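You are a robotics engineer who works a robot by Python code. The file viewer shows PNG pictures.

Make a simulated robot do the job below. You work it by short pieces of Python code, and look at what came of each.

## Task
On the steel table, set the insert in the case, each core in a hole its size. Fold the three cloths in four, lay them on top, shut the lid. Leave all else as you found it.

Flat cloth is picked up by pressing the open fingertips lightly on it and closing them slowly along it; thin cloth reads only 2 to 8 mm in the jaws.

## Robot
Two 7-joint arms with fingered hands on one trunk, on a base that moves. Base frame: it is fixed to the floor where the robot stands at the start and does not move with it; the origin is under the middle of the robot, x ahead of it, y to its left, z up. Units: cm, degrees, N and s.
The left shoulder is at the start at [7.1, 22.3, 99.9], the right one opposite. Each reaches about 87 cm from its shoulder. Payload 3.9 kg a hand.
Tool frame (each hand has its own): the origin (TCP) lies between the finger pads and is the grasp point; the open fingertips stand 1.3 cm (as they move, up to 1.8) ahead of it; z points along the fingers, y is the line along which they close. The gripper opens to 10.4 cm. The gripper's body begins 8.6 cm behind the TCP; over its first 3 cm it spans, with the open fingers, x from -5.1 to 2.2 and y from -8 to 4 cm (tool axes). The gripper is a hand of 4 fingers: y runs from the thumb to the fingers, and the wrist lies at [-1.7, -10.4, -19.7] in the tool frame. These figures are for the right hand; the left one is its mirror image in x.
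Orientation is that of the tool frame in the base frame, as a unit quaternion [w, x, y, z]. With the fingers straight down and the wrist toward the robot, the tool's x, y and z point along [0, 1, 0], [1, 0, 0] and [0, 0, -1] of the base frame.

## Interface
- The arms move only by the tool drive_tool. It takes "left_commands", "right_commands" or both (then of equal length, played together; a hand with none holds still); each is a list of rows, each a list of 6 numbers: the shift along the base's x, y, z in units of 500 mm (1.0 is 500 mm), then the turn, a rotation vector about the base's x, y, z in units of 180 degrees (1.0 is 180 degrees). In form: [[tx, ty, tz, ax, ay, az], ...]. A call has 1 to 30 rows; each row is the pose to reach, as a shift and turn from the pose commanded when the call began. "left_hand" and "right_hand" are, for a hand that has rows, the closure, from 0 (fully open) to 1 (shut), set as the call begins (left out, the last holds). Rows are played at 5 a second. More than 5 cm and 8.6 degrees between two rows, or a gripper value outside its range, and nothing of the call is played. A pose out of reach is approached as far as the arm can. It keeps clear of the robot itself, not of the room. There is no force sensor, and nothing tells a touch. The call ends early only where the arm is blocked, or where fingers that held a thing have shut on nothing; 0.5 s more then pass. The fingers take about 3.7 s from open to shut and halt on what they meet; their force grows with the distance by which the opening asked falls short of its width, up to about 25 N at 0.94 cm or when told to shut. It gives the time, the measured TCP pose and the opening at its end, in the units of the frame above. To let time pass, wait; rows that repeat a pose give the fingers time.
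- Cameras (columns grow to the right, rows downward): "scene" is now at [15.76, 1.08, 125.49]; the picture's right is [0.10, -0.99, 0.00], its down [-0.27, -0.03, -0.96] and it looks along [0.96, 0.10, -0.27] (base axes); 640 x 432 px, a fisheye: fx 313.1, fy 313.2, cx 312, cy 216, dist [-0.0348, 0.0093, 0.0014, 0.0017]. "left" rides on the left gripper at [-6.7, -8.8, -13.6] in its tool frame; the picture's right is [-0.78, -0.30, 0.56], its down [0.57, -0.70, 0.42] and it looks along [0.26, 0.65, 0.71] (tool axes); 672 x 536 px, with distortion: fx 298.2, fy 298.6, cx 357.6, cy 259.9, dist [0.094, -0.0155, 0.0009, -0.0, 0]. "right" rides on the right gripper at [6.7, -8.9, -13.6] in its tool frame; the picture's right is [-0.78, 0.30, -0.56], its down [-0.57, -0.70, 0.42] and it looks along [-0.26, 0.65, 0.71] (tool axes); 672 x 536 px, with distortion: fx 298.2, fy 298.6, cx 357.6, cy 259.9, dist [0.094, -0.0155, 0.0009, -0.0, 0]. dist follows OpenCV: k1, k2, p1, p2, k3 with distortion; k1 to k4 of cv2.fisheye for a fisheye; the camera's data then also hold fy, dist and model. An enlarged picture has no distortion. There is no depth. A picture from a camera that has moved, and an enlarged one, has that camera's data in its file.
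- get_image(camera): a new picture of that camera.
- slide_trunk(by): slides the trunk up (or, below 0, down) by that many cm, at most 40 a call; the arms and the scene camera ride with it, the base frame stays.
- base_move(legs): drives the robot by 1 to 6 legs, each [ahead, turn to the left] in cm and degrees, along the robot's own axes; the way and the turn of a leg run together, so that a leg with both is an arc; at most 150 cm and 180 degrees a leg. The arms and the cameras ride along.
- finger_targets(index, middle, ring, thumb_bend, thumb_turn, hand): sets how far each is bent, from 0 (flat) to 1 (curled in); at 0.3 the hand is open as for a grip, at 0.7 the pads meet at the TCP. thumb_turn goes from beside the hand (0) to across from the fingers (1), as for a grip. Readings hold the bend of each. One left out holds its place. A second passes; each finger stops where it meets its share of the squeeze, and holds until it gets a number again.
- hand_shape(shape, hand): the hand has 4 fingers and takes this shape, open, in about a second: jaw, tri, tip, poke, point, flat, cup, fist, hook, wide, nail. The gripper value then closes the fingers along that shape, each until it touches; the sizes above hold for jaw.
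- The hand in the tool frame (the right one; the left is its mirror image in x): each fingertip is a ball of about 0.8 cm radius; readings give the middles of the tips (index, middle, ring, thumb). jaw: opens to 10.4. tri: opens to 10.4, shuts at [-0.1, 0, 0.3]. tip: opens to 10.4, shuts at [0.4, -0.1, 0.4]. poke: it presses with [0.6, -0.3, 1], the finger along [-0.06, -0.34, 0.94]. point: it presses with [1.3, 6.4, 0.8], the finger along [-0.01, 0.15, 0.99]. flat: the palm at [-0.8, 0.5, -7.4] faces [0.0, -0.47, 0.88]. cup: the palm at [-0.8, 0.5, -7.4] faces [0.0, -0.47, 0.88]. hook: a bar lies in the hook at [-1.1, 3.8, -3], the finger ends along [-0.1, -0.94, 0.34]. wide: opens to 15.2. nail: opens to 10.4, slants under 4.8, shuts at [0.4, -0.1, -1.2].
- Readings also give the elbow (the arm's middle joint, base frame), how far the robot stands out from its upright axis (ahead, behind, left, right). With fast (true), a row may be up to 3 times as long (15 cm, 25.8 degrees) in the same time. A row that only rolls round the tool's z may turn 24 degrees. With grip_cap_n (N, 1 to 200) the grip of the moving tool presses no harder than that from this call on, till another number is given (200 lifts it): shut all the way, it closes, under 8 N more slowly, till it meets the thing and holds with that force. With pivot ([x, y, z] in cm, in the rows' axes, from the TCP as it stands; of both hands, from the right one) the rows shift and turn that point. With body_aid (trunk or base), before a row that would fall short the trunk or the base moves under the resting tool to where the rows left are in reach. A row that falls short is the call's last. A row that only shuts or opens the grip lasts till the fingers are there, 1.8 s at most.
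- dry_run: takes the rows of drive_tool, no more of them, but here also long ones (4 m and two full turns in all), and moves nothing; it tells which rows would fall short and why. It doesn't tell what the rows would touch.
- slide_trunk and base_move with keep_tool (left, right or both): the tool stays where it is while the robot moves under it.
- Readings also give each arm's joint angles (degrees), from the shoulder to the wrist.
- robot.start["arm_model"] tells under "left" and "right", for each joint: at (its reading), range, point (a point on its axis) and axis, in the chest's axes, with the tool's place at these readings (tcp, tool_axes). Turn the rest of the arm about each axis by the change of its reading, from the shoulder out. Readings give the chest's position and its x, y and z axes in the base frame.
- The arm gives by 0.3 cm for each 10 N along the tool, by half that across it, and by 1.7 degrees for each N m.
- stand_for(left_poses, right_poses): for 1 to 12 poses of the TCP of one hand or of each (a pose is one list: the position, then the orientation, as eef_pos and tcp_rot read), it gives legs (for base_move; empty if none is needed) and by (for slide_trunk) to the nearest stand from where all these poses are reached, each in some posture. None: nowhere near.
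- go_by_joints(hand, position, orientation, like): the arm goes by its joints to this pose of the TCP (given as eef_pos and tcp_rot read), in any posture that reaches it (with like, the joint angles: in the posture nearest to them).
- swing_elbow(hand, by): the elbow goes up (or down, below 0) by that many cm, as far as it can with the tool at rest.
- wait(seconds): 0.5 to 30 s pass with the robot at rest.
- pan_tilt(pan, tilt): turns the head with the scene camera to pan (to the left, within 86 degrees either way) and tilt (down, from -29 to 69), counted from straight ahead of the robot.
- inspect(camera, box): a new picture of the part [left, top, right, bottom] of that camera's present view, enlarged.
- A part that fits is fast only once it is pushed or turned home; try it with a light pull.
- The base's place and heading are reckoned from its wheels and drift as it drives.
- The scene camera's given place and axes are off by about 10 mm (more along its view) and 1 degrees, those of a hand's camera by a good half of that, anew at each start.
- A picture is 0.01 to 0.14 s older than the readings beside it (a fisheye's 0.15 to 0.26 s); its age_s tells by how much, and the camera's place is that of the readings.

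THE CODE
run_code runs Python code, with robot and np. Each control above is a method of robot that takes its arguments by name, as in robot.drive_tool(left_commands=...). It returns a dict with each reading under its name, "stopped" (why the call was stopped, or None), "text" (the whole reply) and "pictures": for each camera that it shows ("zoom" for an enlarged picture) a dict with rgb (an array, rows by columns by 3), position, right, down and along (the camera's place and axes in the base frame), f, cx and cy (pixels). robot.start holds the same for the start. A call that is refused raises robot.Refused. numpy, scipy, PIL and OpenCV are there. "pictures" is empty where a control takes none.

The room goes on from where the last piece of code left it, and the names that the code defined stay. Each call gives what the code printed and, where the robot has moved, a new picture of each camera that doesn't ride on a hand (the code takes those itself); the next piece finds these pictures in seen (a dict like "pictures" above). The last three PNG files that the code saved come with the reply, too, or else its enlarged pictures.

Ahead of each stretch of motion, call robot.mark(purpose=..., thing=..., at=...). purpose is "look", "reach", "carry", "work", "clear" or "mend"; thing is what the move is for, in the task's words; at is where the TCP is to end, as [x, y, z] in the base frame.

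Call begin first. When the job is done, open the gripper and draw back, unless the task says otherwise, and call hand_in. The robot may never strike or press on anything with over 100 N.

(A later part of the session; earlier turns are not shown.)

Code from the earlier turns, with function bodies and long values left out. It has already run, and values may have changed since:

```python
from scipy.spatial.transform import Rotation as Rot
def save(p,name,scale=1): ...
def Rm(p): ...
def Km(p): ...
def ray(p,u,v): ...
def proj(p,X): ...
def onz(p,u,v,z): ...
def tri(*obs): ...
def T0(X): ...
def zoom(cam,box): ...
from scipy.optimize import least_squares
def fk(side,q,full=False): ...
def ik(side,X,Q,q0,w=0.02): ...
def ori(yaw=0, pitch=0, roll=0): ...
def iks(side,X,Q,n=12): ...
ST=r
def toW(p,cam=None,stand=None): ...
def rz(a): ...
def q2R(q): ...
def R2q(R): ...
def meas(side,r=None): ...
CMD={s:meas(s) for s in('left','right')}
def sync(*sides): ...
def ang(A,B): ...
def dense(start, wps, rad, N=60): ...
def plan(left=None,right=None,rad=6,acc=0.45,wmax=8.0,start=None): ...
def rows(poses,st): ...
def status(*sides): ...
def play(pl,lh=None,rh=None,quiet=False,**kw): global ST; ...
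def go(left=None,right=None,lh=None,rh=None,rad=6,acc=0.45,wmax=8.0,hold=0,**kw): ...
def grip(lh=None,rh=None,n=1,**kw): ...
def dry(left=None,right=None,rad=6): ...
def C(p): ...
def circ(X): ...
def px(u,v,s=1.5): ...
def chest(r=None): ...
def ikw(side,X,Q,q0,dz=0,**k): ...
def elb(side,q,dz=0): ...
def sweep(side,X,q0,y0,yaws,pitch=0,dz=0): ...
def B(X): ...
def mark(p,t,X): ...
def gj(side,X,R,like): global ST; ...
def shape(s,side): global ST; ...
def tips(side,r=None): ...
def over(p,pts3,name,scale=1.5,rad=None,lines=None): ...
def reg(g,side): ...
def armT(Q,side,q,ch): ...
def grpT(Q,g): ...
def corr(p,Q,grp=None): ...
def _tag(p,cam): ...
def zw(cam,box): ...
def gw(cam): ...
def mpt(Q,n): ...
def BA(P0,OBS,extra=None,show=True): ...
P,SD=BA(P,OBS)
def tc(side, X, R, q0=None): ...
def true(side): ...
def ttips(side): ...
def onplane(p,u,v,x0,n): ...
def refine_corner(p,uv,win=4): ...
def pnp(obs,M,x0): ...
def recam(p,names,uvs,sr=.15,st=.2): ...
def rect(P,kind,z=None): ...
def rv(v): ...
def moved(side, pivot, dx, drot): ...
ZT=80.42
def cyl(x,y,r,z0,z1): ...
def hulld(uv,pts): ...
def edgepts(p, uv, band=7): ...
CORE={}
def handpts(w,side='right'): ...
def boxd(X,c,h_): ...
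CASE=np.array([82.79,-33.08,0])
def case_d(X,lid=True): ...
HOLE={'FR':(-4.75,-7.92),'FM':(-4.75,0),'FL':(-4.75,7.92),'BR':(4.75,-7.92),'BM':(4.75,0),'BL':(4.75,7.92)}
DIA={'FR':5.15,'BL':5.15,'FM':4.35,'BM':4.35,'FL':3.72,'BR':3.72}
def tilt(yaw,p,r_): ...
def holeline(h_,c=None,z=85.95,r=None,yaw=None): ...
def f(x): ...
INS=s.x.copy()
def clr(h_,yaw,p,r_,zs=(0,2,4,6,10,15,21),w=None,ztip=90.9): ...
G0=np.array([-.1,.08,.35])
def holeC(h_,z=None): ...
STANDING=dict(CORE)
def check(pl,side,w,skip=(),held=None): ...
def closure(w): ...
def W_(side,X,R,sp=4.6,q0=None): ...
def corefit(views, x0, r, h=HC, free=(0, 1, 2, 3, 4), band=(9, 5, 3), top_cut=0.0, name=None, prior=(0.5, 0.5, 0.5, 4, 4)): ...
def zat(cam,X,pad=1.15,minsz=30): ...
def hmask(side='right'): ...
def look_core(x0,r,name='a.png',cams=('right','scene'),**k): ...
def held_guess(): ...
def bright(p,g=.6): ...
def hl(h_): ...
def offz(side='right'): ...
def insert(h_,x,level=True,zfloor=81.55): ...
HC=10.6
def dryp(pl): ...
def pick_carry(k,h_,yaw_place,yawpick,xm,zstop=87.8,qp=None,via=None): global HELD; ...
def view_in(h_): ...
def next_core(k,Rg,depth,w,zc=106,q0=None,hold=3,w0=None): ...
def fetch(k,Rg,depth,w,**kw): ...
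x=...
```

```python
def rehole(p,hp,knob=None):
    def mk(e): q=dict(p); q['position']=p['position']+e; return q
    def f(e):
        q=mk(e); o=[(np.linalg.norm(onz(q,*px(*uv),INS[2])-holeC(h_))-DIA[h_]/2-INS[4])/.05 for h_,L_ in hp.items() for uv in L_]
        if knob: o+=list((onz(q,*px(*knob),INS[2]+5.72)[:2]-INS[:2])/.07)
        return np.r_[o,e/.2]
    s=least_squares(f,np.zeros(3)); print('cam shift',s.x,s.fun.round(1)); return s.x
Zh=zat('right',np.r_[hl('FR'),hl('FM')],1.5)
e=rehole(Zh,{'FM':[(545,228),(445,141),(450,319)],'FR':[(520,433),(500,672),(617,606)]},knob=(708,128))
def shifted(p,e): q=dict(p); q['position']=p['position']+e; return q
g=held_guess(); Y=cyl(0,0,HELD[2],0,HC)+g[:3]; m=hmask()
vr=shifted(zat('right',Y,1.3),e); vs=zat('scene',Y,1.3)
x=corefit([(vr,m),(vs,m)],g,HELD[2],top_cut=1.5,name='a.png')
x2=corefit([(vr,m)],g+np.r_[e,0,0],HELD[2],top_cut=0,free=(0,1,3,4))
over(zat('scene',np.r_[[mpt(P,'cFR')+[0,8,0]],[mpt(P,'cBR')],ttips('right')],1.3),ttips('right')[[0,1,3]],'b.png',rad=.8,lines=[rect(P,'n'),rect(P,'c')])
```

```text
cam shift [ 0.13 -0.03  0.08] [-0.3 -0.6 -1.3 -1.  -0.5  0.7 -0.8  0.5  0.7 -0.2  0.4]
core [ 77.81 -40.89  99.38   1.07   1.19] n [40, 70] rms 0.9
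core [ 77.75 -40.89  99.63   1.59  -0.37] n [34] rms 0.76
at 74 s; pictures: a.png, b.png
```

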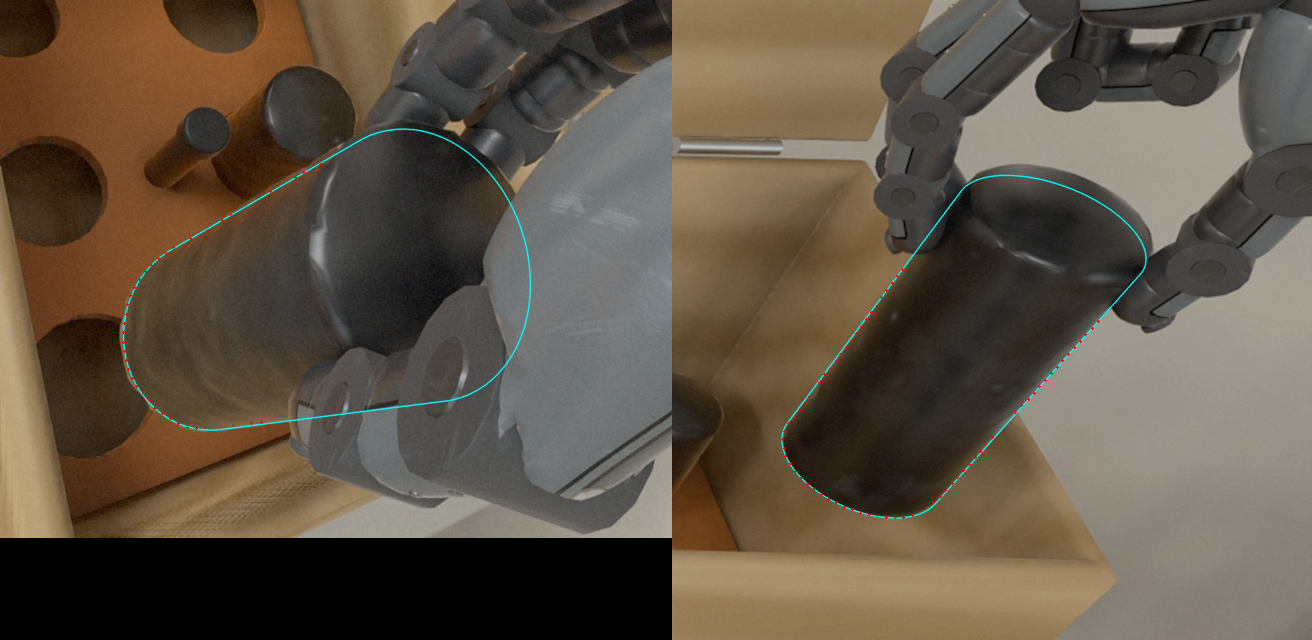

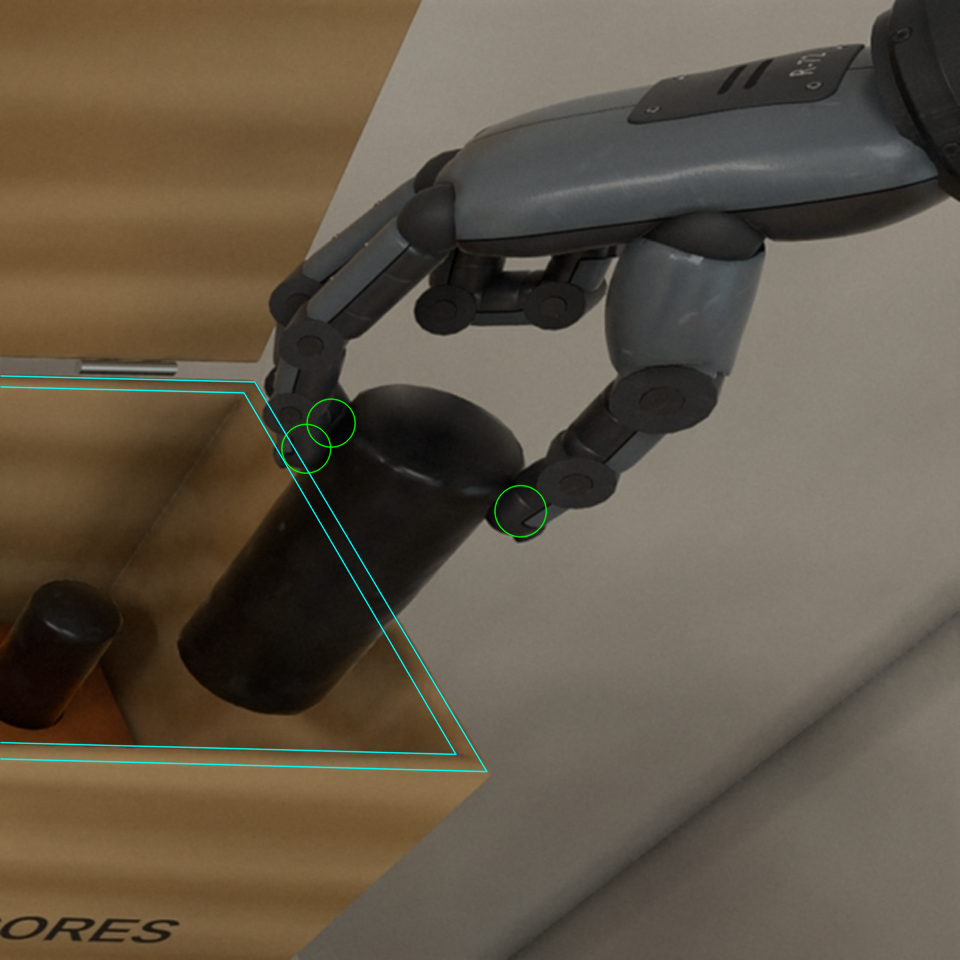

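```python
def insert(h_,x,zfloor=81.5):
    hc=holeC(h_); dr=[-x[3],-x[4],0]
    x1,R1=moved('right',x[:3],np.array([hc[0]-x[0],hc[1]-x[1],0]),dr); dz=lambda z:np.array([0,0,z-x[2]])
    xt,Rt=true('right'); a=tc('right',xt,Rt); b=tc('right',xt+dz(INS[2]),Rt); E=b[1]@a[1].T; x1=x1+(b[0]-dz(INS[2])-a[0]); R1=E@R1
    go(right=[(x1+dz(min(x[2]-.3,INS[2]+1.0)),R1,3.5),(x1+dz(INS[2]-.8),R1,.7)],rad=.3,quiet=True)
    print('entry off',meas('right')[0]-CMD['right'][0])
    if offz()>.25: status('right'); return False
    go(right=[(x1+dz(zfloor+.6),R1,1.6),(x1+dz(zfloor-.1),R1,.6)],rad=0); return True
ok=insert('FR',[77.8,-40.89,99.45,1.1,.6])
save(bright(gw('right')),'a.png',1.5); save(zw('scene',[400,130,560,250]),'b.png',1.5)
for pr in((20,6),(22,7),(25,6)):
    Rg=ori(-22,pr[1],pr[0]); c=CORE['c4']; q,e=ikw('right',*tc('right',np.array([c[0],c[1],89.3])-Rg@G0,Rg,[60,20,-70,30,20,-60,80]),[60,20,-70,30,20,-60,80]); print(pr,q,e,[round(clr('FM',y,pr[1],pr[0]),2) for y in(45,60,75,90)])
```

```text
entry off [-0.05 -0.02  0.06]
rows 4 t 77.7 chest z 124.9
right at [ 77.03 -40.65  90.72] off [-0.05 -0.01  0.08] rot off [-0.03  0.1  -0.25] w 3.96 q [ 44  94 -67 105 111 -37 -36] elb [ 41. -50. 128.]
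(20, 6) [ 62.96  15.15 -66.99  38.99  28.84 -39.38  86.42] 0.0006529994450513367 [np.float64(0.35), np.float64(0.51), np.float64(1.06), np.float64(2.13)]
(22, 7) [ 60.59  15.73 -63.58  40.88  24.25 -38.17  87.57] 0.0004867525994847436 [np.float64(-0.21), np.float64(-0.01), np.float64(0.57), np.float64(1.69)]
(25, 6) [ 59.3   16.44 -61.28  41.95  24.88 -36.3   86.82] 0.00040568641530808593 [np.float64(-0.58), np.float64(-0.27), np.float64(0.45), np.float64(1.71)]
at 78 s; pictures: scene, a.png, b.png
```

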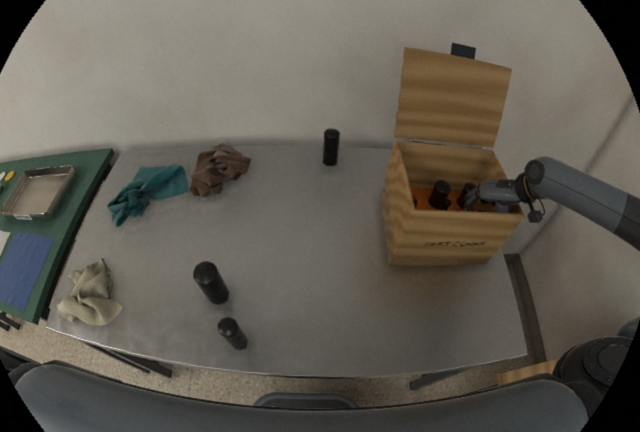

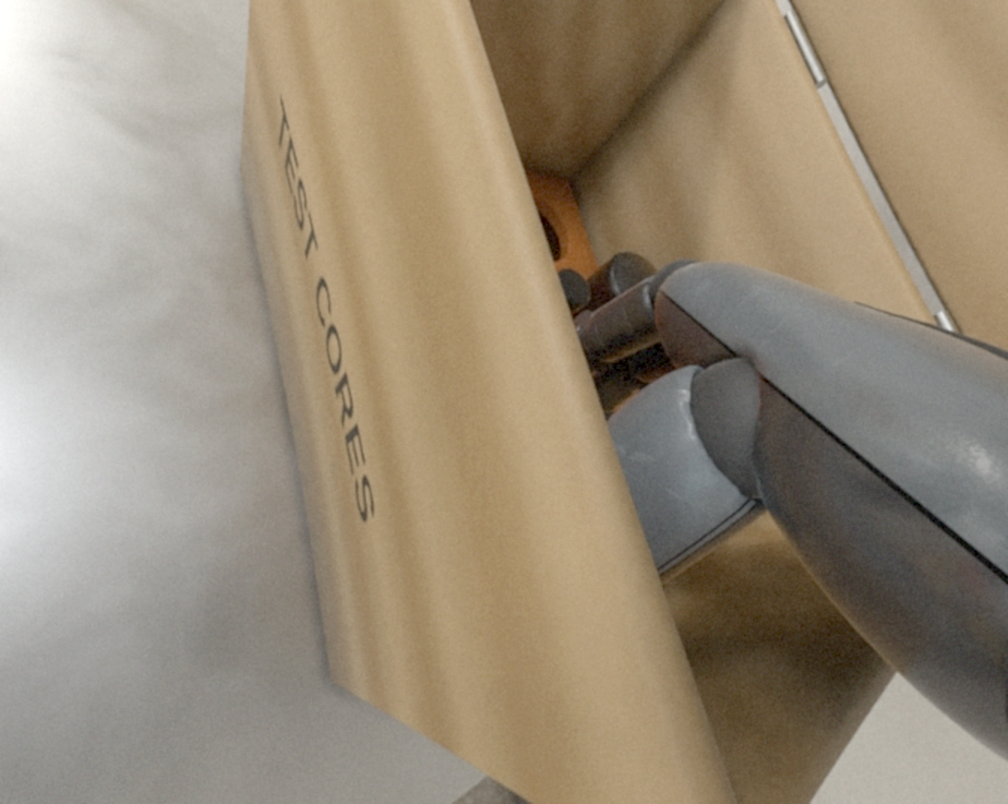

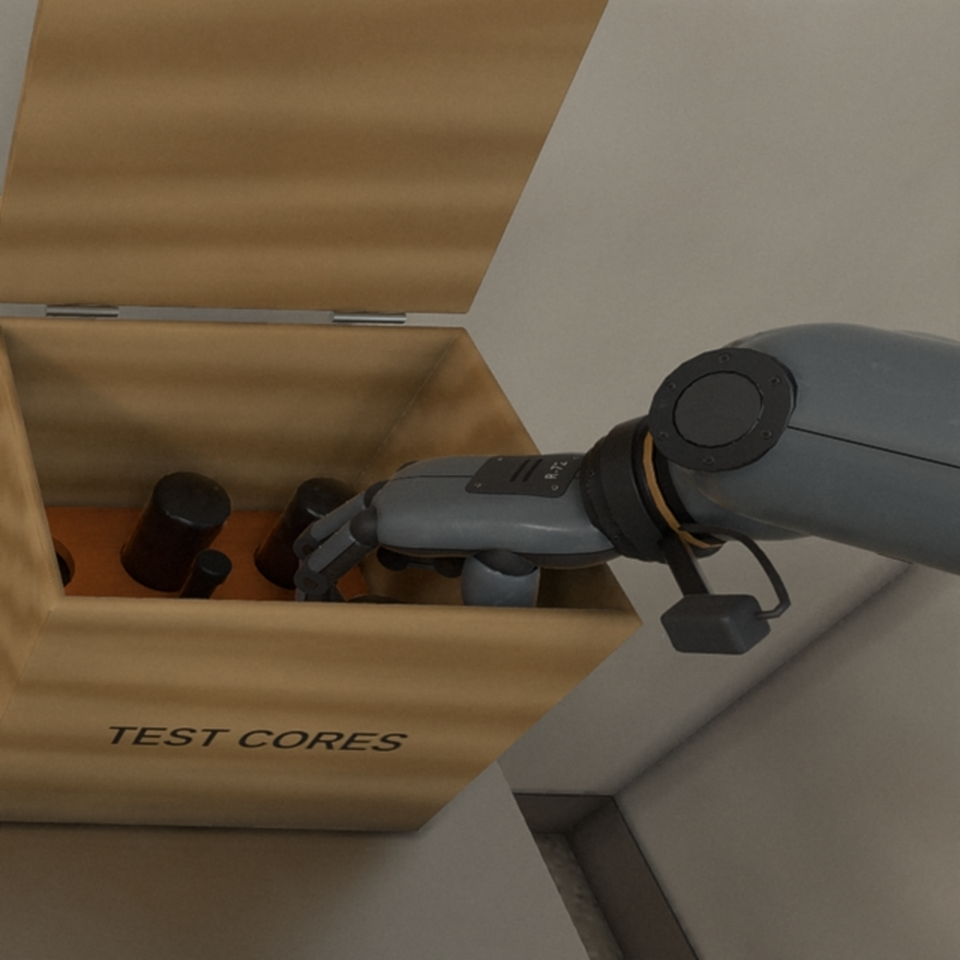

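```python
SEATED={'BM':4.35,'BR':3.72,'FR':5.15}
def seatclr(h_,yaw,p,r_,w,ztip=90.7):
    X,Rr=handpts(w); R=ori(yaw,p,r_); Y=X@R.T+holeC(h_,ztip)-R@G0; o={}
    for k,d in list(SEATED.items())+[('knob',1.9)]:
        c=holeC(k) if k!='knob' else INS; dr=np.hypot(Y[:,0]-c[0],Y[:,1]-c[1])-d/2; dz=Y[:,2]-92.15; o[k]=round((np.hypot(np.maximum(dr,0),np.maximum(dz,0))-Rr).min(),2)
    return min(o.items(),key=lambda a:a[1])
for pr in((10,3),(15,3),(15,0),(20,0)):
    Rg=ori(-15,pr[1],pr[0]); c=CORE['c4']; q,e=ikw('right',*tc('right',np.array([c[0],c[1],89.3])-Rg@G0,Rg,[60,20,-70,30,20,-60,80]),[60,20,-70,30,20,-60,80]); print(pr,q,round(e,2),[(round(clr('FM',y,pr[1],pr[0]),2),seatclr('FM',y,pr[1],pr[0],6.1)) for y in(60,70,80)])
```

```text
(10, 3) [ 76.12   8.06 -97.49  23.58  69.32 -35.87  69.92] 0.02 [(np.float64(1.96), ('FR', np.float64(0.79))), (np.float64(2.64), ('FR', np.float64(0.21))), (np.float64(3.04), ('FR', np.float64(-0.15)))]
(15, 3) [ 70.08  13.24 -78.23  31.7   50.96 -36.85  71.45] 0.0 [(np.float64(1.91), ('FR', np.float64(0.65))), (np.float64(2.19), ('FR', np.float64(0.1))), (np.float64(2.62), ('FR', np.float64(-0.2)))]
(15, 0) [ 76.79   8.61 -98.31  22.18  80.6  -33.33  63.89] 0.06 [(np.float64(2.08), ('FR', np.float64(0.75))), (np.float64(2.72), ('FR', np.float64(0.24))), (np.float64(3.28), ('FR', np.float64(-0.1)))]
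(20, 0) [ 70.49  13.95 -77.43  30.64  60.01 -34.41  66.38] 0.0 [(np.float64(1.84), ('knob', np.float64(0.5))), (np.float64(2.29), ('FR', np.float64(0.13))), (np.float64(2.9), ('FR', np.float64(-0.13)))]
at 78 s; pictures: none, as the robot has not moved
```

```python
x=fetch('c4',ori(-12,3,15),1.45,6.6,q0=[70,13,-78,32,51,-37,71],zc=107)
```

```text
least clearance (np.float64(-1.76), 6, 'case')
23 rows: every row is in reach
STOPPED stopped in row 17 (right hand): the arm was blocked; the commanded pose is now the measured one
right at [ 99.97 -13.75 106.63] off [-6.77 -7.34 17.45] rot off [-6.26  1.83 20.12] w 6.72 q [ 75  52 -69  81  69 -54  45] elb [ 59. -37. 125.]
core [107.47  -6.58  80.42   0.     0.  ] n [20] rms 0.55
at 83 s; pictures: scene, a.png
```

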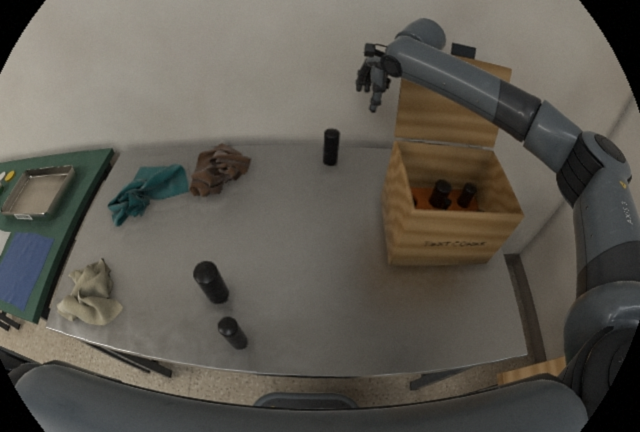

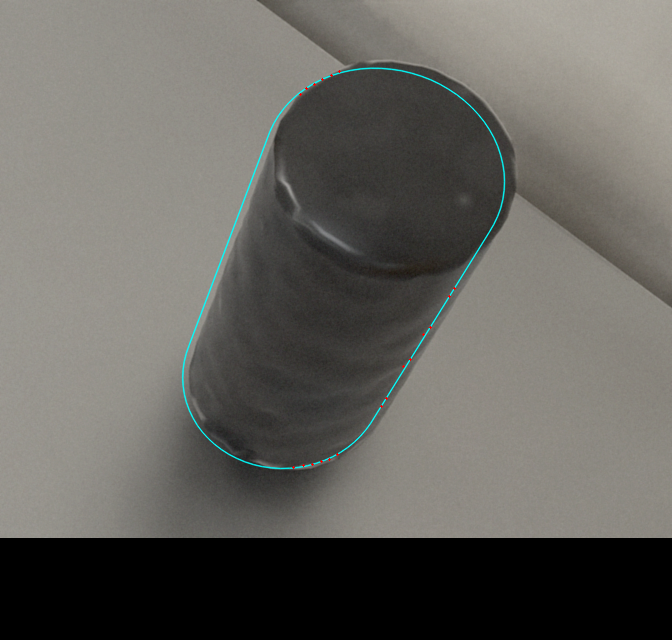

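```python
Z=C(zw('scene',[340,0,540,280])); 
lid=np.array([P['lBL'],P['lTL'],P['lTR'],P['lBR'],P['lBL']])
over(Z,None,'a.png',lines=[rect(P,'n'),rect(P,'c'),rect(P,'b'),lid,hl('BM'),hl('BR'),hl('BL')])
save(zw('scene',[350,0,480,130]),'b.png',1.5)
xt,Rt=true('right'); X,Rr=handpts(6.7); Y=X@Rt.T+xt; d=case_d(Y)-Rr; print(d.min(),X[d.argmin()],Y[d.argmin()],xt)
print(ST['text'])
save(gw('left'),'c.png',1.5)
```

```text
-0.765308469700225 [ -3.6   -2.33 -10.93] [ 98.49 -19.28 117.54] [100.35 -13.77 107.33]
t: 82.5
left_eef_pos: [19.4, 78.18, 154.07]
left_tcp_rot: [0.0, 0.415, 0.91, -0.002]
left_gripper_width: 10.36
left_shape: jaw
left_bend: [0.3, 0.3, 0.3, 0.3, 0.98]
left_fingertips: [[-1.23, 5.88, 0.32], [1.09, 6.01, 0.33], [3.52, 6.03, 0.03], [-0.03, -5.97, 0.1]]
left_joint angles: [3.5, 133.9, 39.1, 62.5, 122.7, -103.0, 4.2]
left_elbow: [-1.41, 54.11, 146.42]
right_eef_pos: [84.47, 55.21, 106.63]
right_tcp_rot: [-0.066, 0.346, 0.935, 0.031]
right_gripper_width: 6.72
right_shape: tri
right_bend: [0.44, 0.44, 0.95, 0.44, 0.99]
right_fingertips: [[1.07, 4.06, 0.44], [-1.09, 4.25, 0.38], [-3.05, -0.72, -5.38], [0.03, -4.25, 0.37]]
right_joint angles: [74.9, 51.7, -69.3, 81.4, 69.1, -53.6, 45.1]
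right_elbow: [69.21, 11.02, 125.1]
right joints allow a turn about the tool's z of: [90.0, -60.0]
trunk travel left (down, up): [-70.1, 23.9]
robot x, y, heading: [19.57, 16.83, 40.9]
stands out: [82.0, 24.0, 52.0, 44.0]
chest position: [19.47, 16.81, 124.84]
chest axes: [[0.7565, 0.654, 0.0004], [-0.654, 0.7565, 0.0004], [0.0, -0.0006, 1.0]]
head pan, tilt: [0.1, 52.0]
stopped in row 17 (right hand): the arm was blocked; the commanded pose is now the measured one
at 83 s; pictures: a.png, b.png, c.png
```

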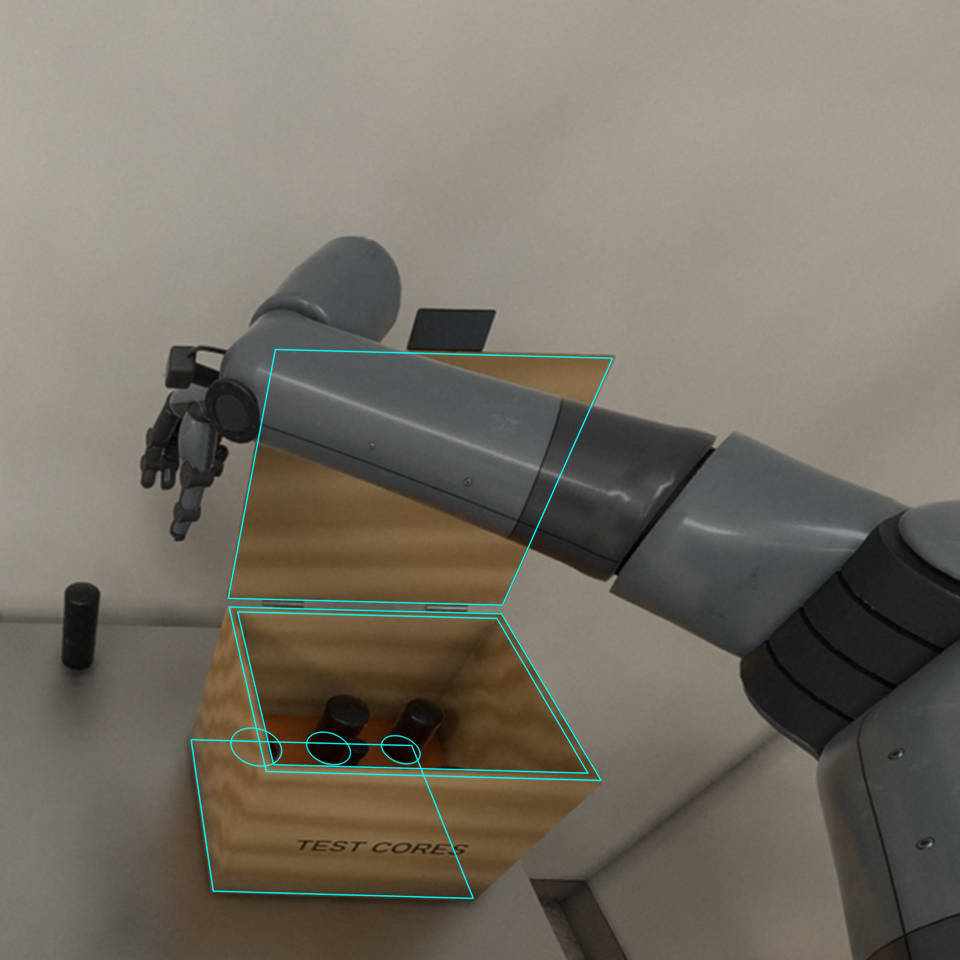

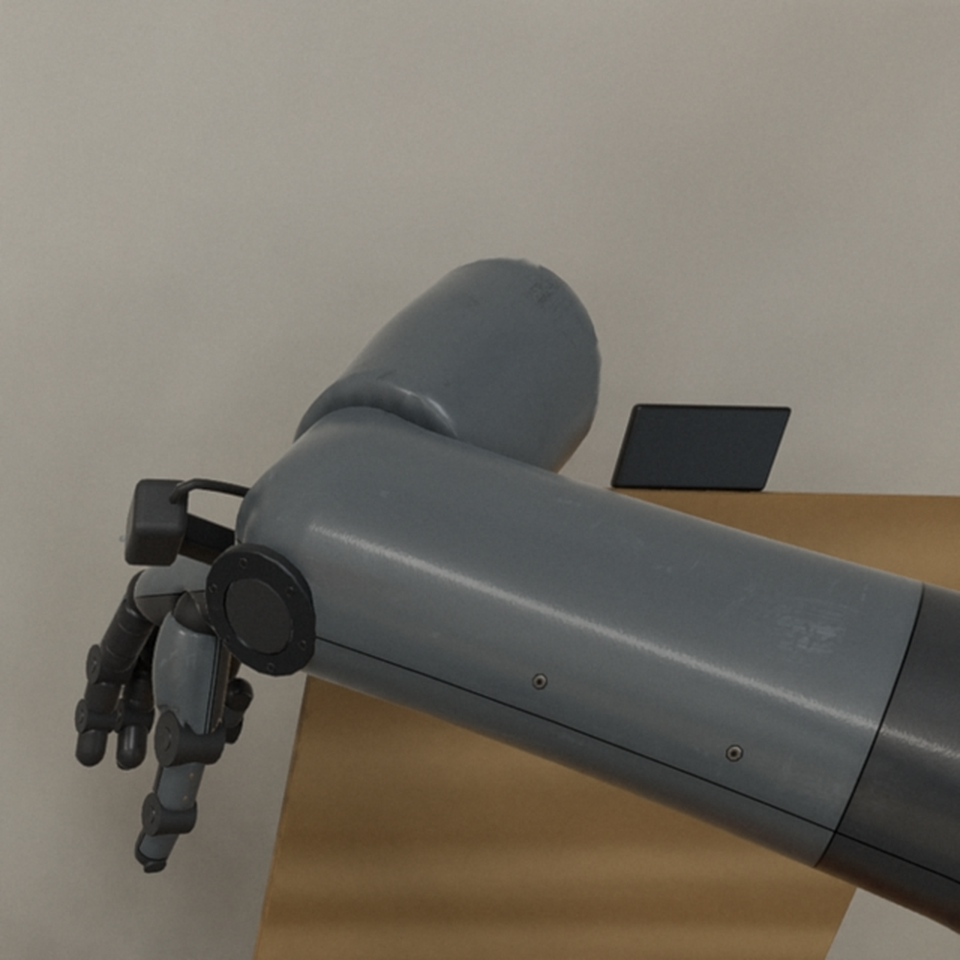

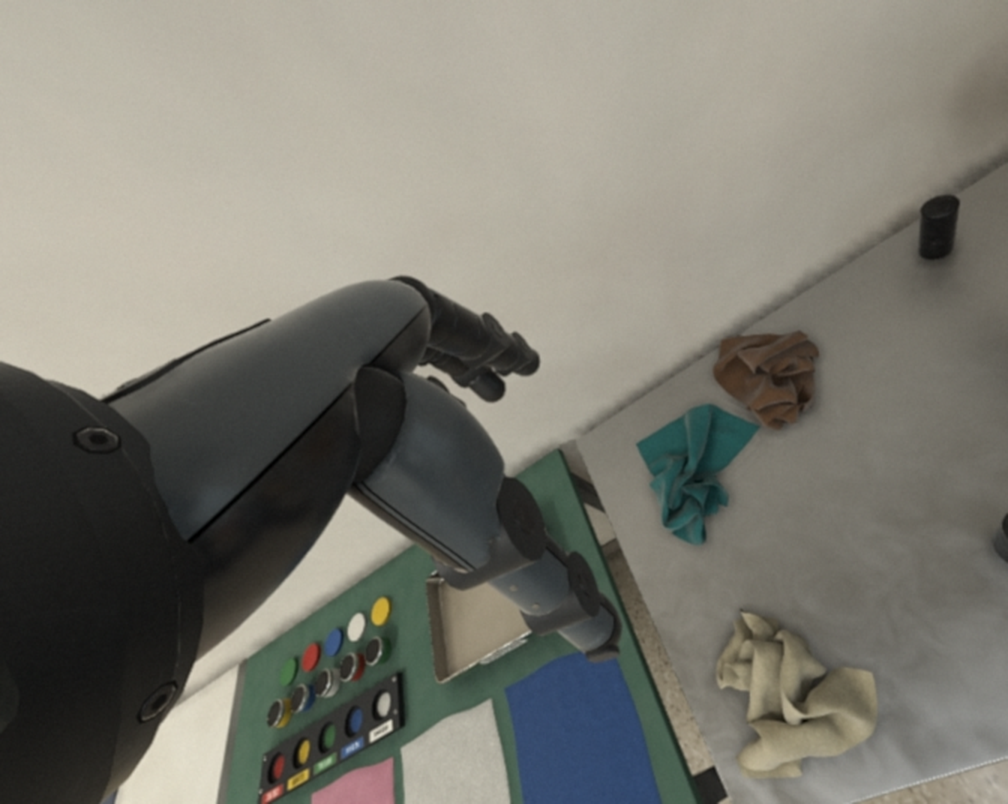

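```python
def armpts(side,q):
    c,A=chest(); x,R,J=fk(side,q,True); J=J@A.T+c
    e,w=J[3],J[5]; x2,R2,J2=x,R,None
    # axis of joint 6 at this posture
    q2=np.array(q,float); q2[5]+=1; a=Rot.from_matrix(fk(side,q2)[1]@R.T).as_rotvec(); a=A@a/np.linalg.norm(a)
    return e,w,a
def armcaps(side,q):
    e,w,a=armpts(side,q); f=w+a*6.5*OFFS[side]
    return np.r_[np.linspace(e,f,9),[w],[f+a*2*OFFS[side]]],np.r_[np.linspace(5.2,4.2,9),5.5,4.]
OFFS={'right':1,'left':1}
e,w,a=armpts('right',ST['right_joint angles']); print(e,w,a)
over(Z,[e,w,w+a*6.5,w-a*6.5],'a.png',lines=[np.array([w,w+a*6.5])])
```

```text
[ 59.39 -37.16 125.11] [ 90.03 -19.74 125.72] [ 0.67 -0.67  0.33]
at 83 s; pictures: a.png
```

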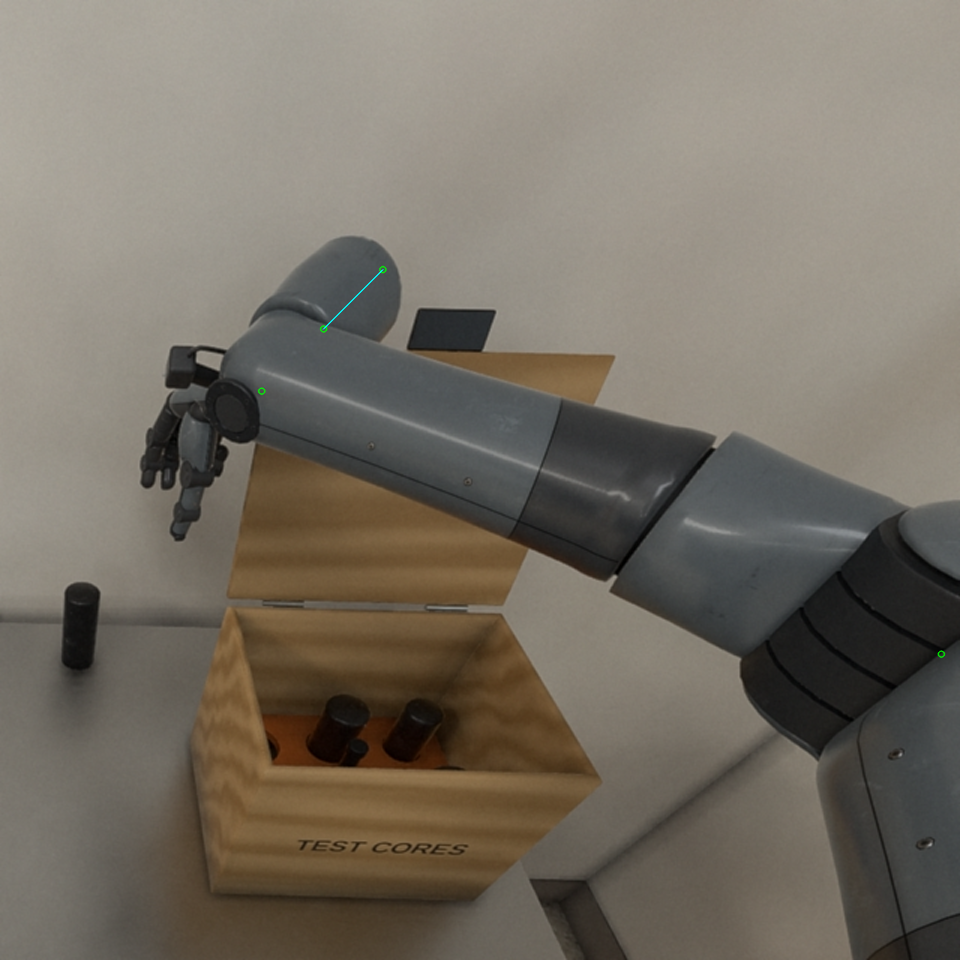

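```python
OFFS={'right':-1,'left':-1}
def armcaps(side,q):
    e,w,a=armpts(side,q); a=a*OFFS[side]
    return np.r_[np.linspace(e,w+6*a,9),np.linspace(w+7*a,w-4.5*a,5)],np.r_[np.linspace(5.5,4.2,9),[4.2]*5]
def track(pl,side,q=None):
    q=np.array(ST[side+'_joint angles']) if q is None else q; out=[]
    for x,R in pl[side]: q,e=ikw(side,x,R,q,w=0.002); out.append(q)
    return out
def check(pl,side,w,skip=(),held=None,first=0,lim=0.3,table=False):
    X,Rr=handpts(w,side); worst=(99,); qs=track(pl,side)
    for i,(x,R) in enumerate(pl[side]):
        if i<first: continue
        D,t,_=armT(P,side,qs[i],chest()); x=D@x+t; R=D@R
        A_,Ar=armcaps(side,qs[i]); Y=np.r_[X@R.T+x,A_]; rr=np.r_[Rr,Ar]
        if held is not None:
            Y=np.r_[Y,np.linspace(held[0],held[1],6)@R.T+x]; rr=np.r_[rr,[held[2]]*6]
        d=case_d(Y)-rr; worst=min(worst,(round(float(d.min()),2),i,'case',int(d.argmin()),len(X)))
        d=117-Y[:,0]-rr; worst=min(worst,(round(float(d.min()),2),i,'wall'))
        for k,c in STANDING.items():
            if k in skip: continue
            dr=np.hypot(Y[:,0]-c[0],Y[:,1]-c[1])-c[2]; dz=Y[:,2]-(ZT+HC); d=(np.hypot(np.maximum(dr,0),np.maximum(dz,0))-rr).min(); worst=min(worst,(round(float(d),2),i,k))
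    print('least clearance',worst)
    if worst[0]<lim: raise RuntimeError('path too close')
xt,Rt=true('right'); Rg=ori(-12,3,15); c=CORE['c4']; Xg=np.array([c[0]+.2,c[1]-.15,ZT+10.45-1.45])-Rg@G0; q=[70,13,-78,32,51,-37,71]
wp=[W_('right',xt+[0,7.5,-1],Rt,3),W_('right',Xg+[0,0,7],Rg,3.5,q0=q),W_('right',Xg,Rg,1.8,q0=q)]
pl=plan(right=wp,rad=[3,3]); check(pl,'right',6.6,skip=('c4',),first=1); 
if dryp(pl):
    mark('mend','core',Xg); play(pl)
    x=look_core([c[0]+.2,c[1]-.1,ZT,0,0],c[2],free=(0,1),cams=('right',))
```

```text
least clearance (2.04, 10, 'case', 132, 119)
11 rows: every row is in reach
rows 11 t 85.2 chest z 124.78
right at [106.99  -6.62  89.06] off [ 0.07 -0.05 -0.12] rot off [0.14 0.15 0.02] w 6.72 q [ 70  13 -77  29  55 -35  64] elb [ 62. -20. 116.]
core [107.67  -6.56  80.42   0.     0.  ] n [42] rms 0.69
at 85 s; pictures: scene, a.png
```

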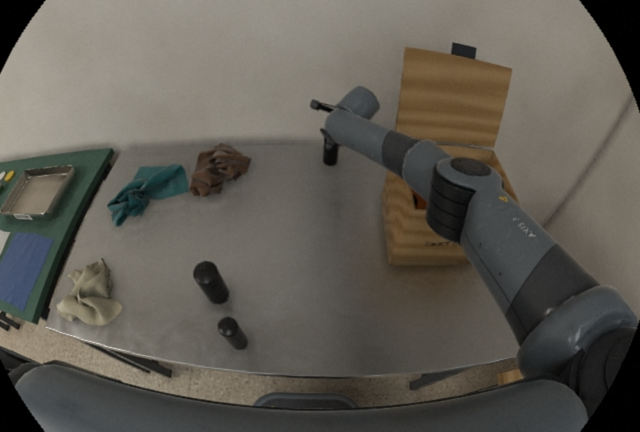

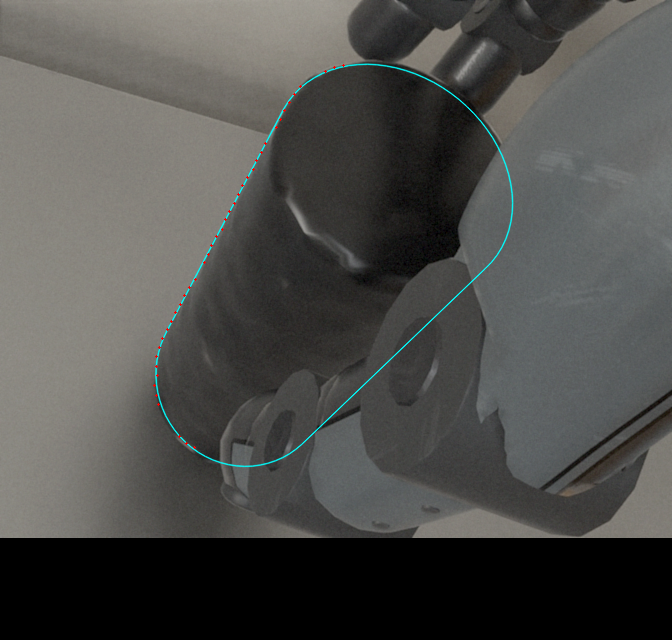

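```python
def pick_carry(k,h_,yaw_place,yawpick,xm,zstop=87.8,qp=None,lift=None,via=None,do_grip=True,fr=.3):
    global HELD
    c=CORE[k]
    if do_grip:
        xt,Rt=true('right'); d=np.r_[(xm[:3]-(xt+Rt@G0))[:2],0]; assert np.linalg.norm(d)<1
        play({'right':[(CMD['right'][0]+d,CMD['right'][1])]*2},rh=1.0,quiet=True)
        w=ST['right_gripper_width']; print('w',w,ST['right_fingertips'])
        if w>2*c[2]-.2: grip(rh=1.0,n=1,quiet=True); print('w',ST['right_gripper_width'])
    xt,Rt=true('right'); STANDING.pop(k,None)
    bot=Rt.T@(np.array([xm[0],xm[1],ZT-.15])-xt)
    HELD=(bot,Rt.T@[0,0,1.],c[2]); dy=yaw_place-yawpick
    Rp=rz(dy)@Rt; Xp=holeC(h_,zstop)-Rp@bot; zc=103.7+(xt[2]-ZT)
    mark('carry','core',holeC(h_,81.55)-Rp@bot)
    lift=xt[:2] if lift is None else lift
    wp=[W_('right',xt+[0,0,3],Rt,3),W_('right',[lift[0],lift[1],zc],rz(fr*dy)@Rt)]
    q=ikw('right',Xp,Rp,qp if qp is not None else [40,65,-45,90,80,-70,55-1.4*yaw_place])[0]
    wp+=[W_('right',[Xp[0],Xp[1],max(zc,Xp[2]+.8)],Rp,q0=q),W_('right',Xp,Rp,3.5,q0=q)]
    pl=plan(right=wp,rad=[1.5,3.5,3.0],acc=.35); check(pl,'right',2*c[2],held=(bot+HELD[1]*c[2]*.4,bot+HELD[1]*8,c[2]))
    if not dryp(pl): return False
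    return play(pl)
if pick_carry('c4','FM',60,-12,x,zstop=98.5,lift=(84,-6),fr=.5): x=view_in('FM')
```

```text
w 3.79 [[0.89, 2.55, 0.42], [-1.15, 2.69, 0.37], [-2.94, -0.69, -5.54], [0.0, -2.76, 0.33]]
least clearance (2.03, 2, 'case', 132, 119)
17 rows: every row is in reach
rows 17 t 91.3 chest z 124.83
right at [ 77.56 -33.   107.34] off [ 0.16 -0.02 -0.08] rot off [-0.08  0.17  0.08] w 3.31 q [ 39  87 -32  96 129 -75 -40] elb [ 43. -50. 126.]
guess [ 78.06 -33.12  98.44  -0.13   0.1 ] hole [ 77.89 -33.05  86.16]
core [ 78.03 -33.01  98.18   2.2    1.04] n [24, 52] rms 0.84
at 91 s; pictures: scene, a.png, b.png
```

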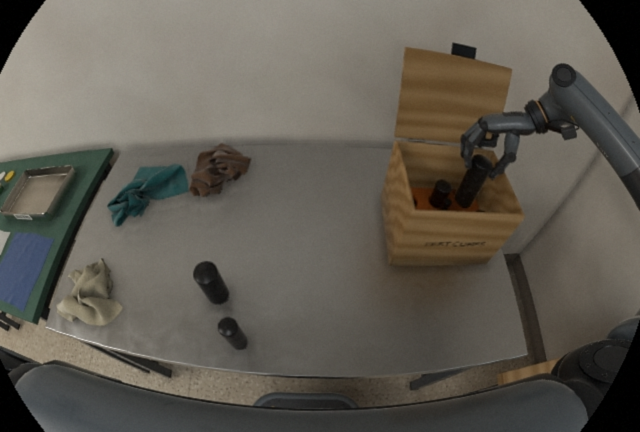

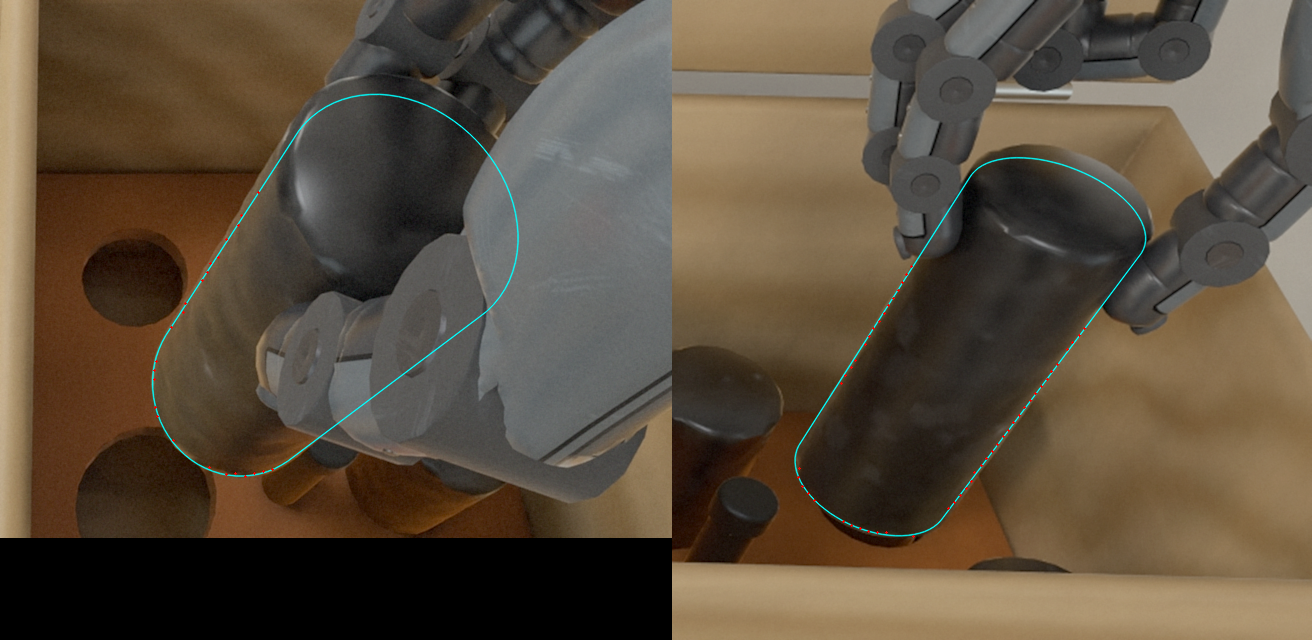

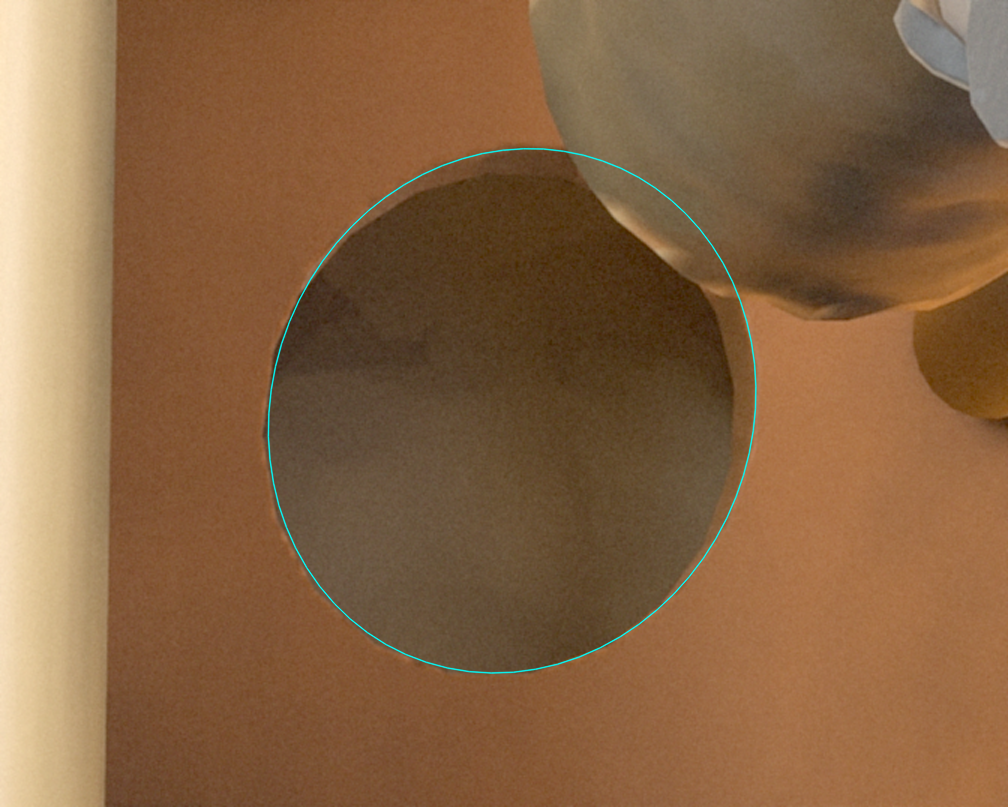

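```python
g=held_guess(); Y=cyl(0,0,HELD[2],0,HC)+g[:3]; m=hmask(); m=(m[0],m[1]*.8)
vr=zat('right',Y,1.3); vs=zat('scene',Y,1.3)
x=corefit([(vr,m),(vs,m)],g+[0,0,-.2,0,0],2.2,h=10.95,name='a.png',band=(9,6,4))
```

```text
core [ 78.08 -33.12  98.06   0.91   0.54] n [26, 81] rms 1.22
at 91 s; pictures: a.png
```

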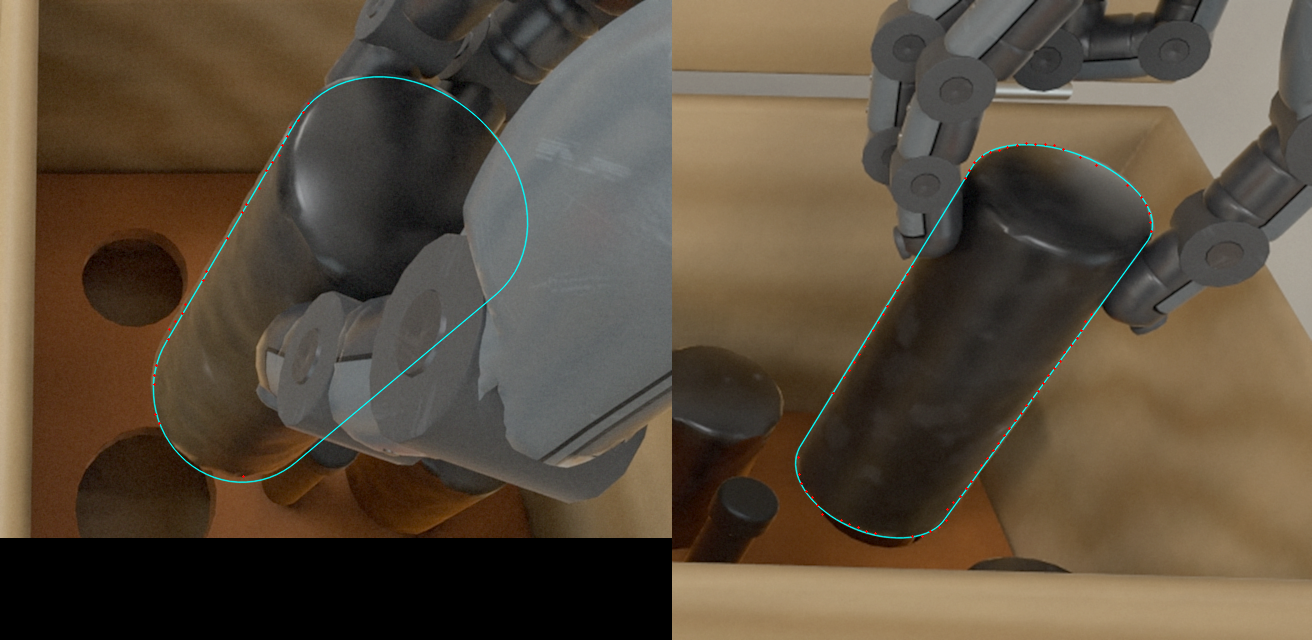

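```python
HC=10.8
ok=insert('FM',[78.06,-33.08,98.2,.8,.4]); SEATED['FM']=4.35
save(bright(gw('right')),'a.png',1.5)
for y,p_,r_ in((40,0,20),(35,0,22),(-45,-5,0)): print('FL',clr('FL',y,p_,r_,w=4.5,ztip=90.7),clr('FL',y,p_,r_,w=6,ztip=90.7),seatclr('FL',y,p_,r_,5.5))
for y,p_,r_ in((-45,0,25),(-43,2,23),(-45,0,20)): print('BL',clr('BL',y,p_,r_,ztip=90.7),seatclr('BL',y,p_,r_,6.2))
pl,Xg=next_core('c6',ori(60,0,20),1.3,6.0); dryp(pl)
```

```text
entry off [ 0.12  0.01 -0.11]
rows 4 t 94.5 chest z 124.83
right at [ 77.19 -32.78  90.56] off [ 0.11 -0.03 -0.11] rot off [0.37 0.22 0.18] w 3.3 q [ 29  74 -38  90 119 -64 -51] elb [ 44. -49. 119.]
FL 1.0295030241239727 0.6895599607447149 ('FM', np.float64(2.33))
FL 0.8751927423506007 0.4502434892794369 ('FM', np.float64(2.19))
FL 0.7714424322601694 0.7714424322601694 ('FM', np.float64(1.56))
BL 0.9619779250956505 ('BM', np.float64(0.5))
BL 0.8974130983446053 ('BM', np.float64(0.69))
BL 0.8764262615166084 ('BM', np.float64(0.85))
least clearance (3.15, 17, 'c5')
24 rows: every row is in reach
at 95 s; pictures: scene, a.png
```

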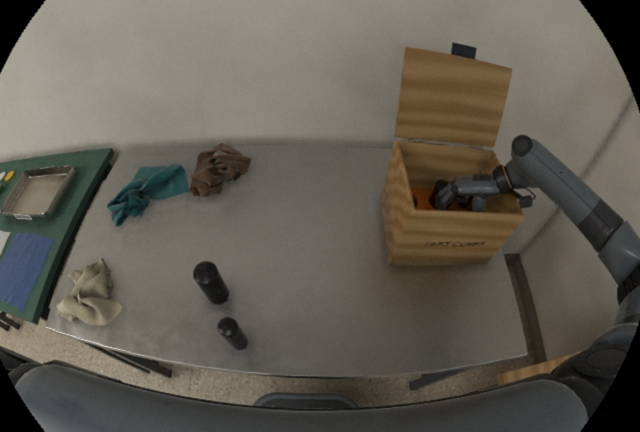

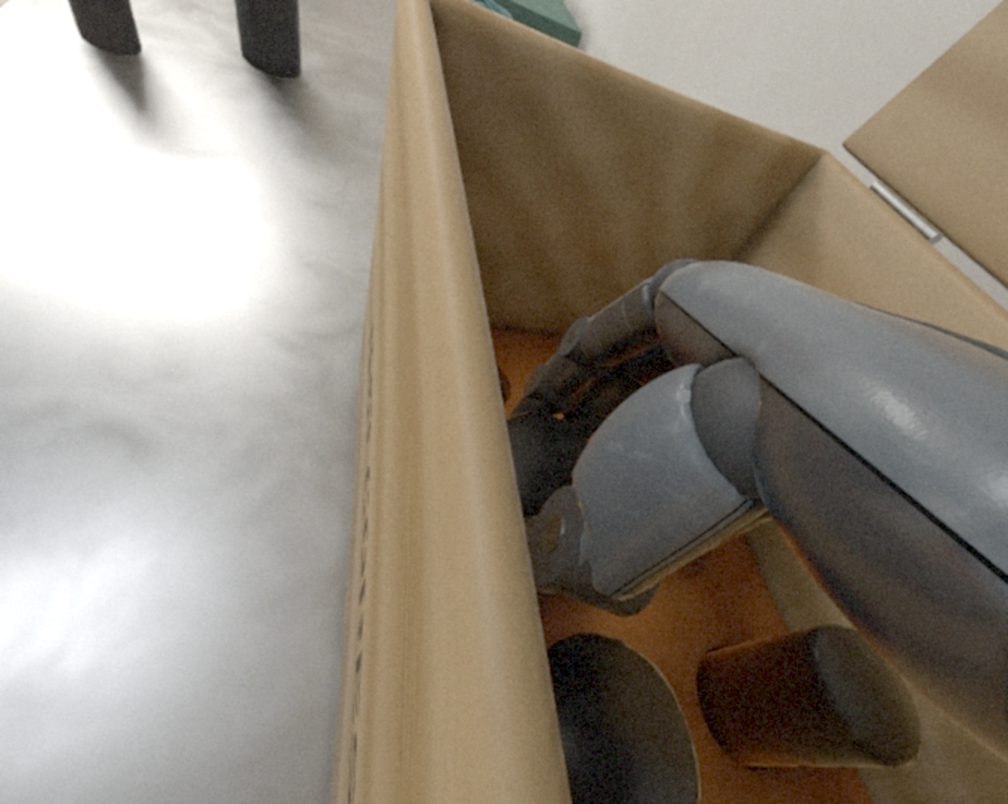

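```python
CMD['right']=(CMD['right'][0]+[.12,-.02,-.11],rv([.1,.15,.1])@CMD['right'][1])
x=fetch('c6',ori(60,0,20),1.35,6.0)
```

```text
least clearance (3.13, 17, 'c5')
24 rows: every row is in reach
rows 24 t 101.4 chest z 124.78
right at [53.19 13.32 89.78] off [-0.06  0.04  0.04] rot off [-0.19  0.02  0.14] w 6.18 q [ 12  20 -63 128  28 -73  22] elb [ 40. -30.  98.]
core [54.02 13.37 80.42  0.    0.  ] n [4] rms 0.34
at 101 s; pictures: scene, a.png
```

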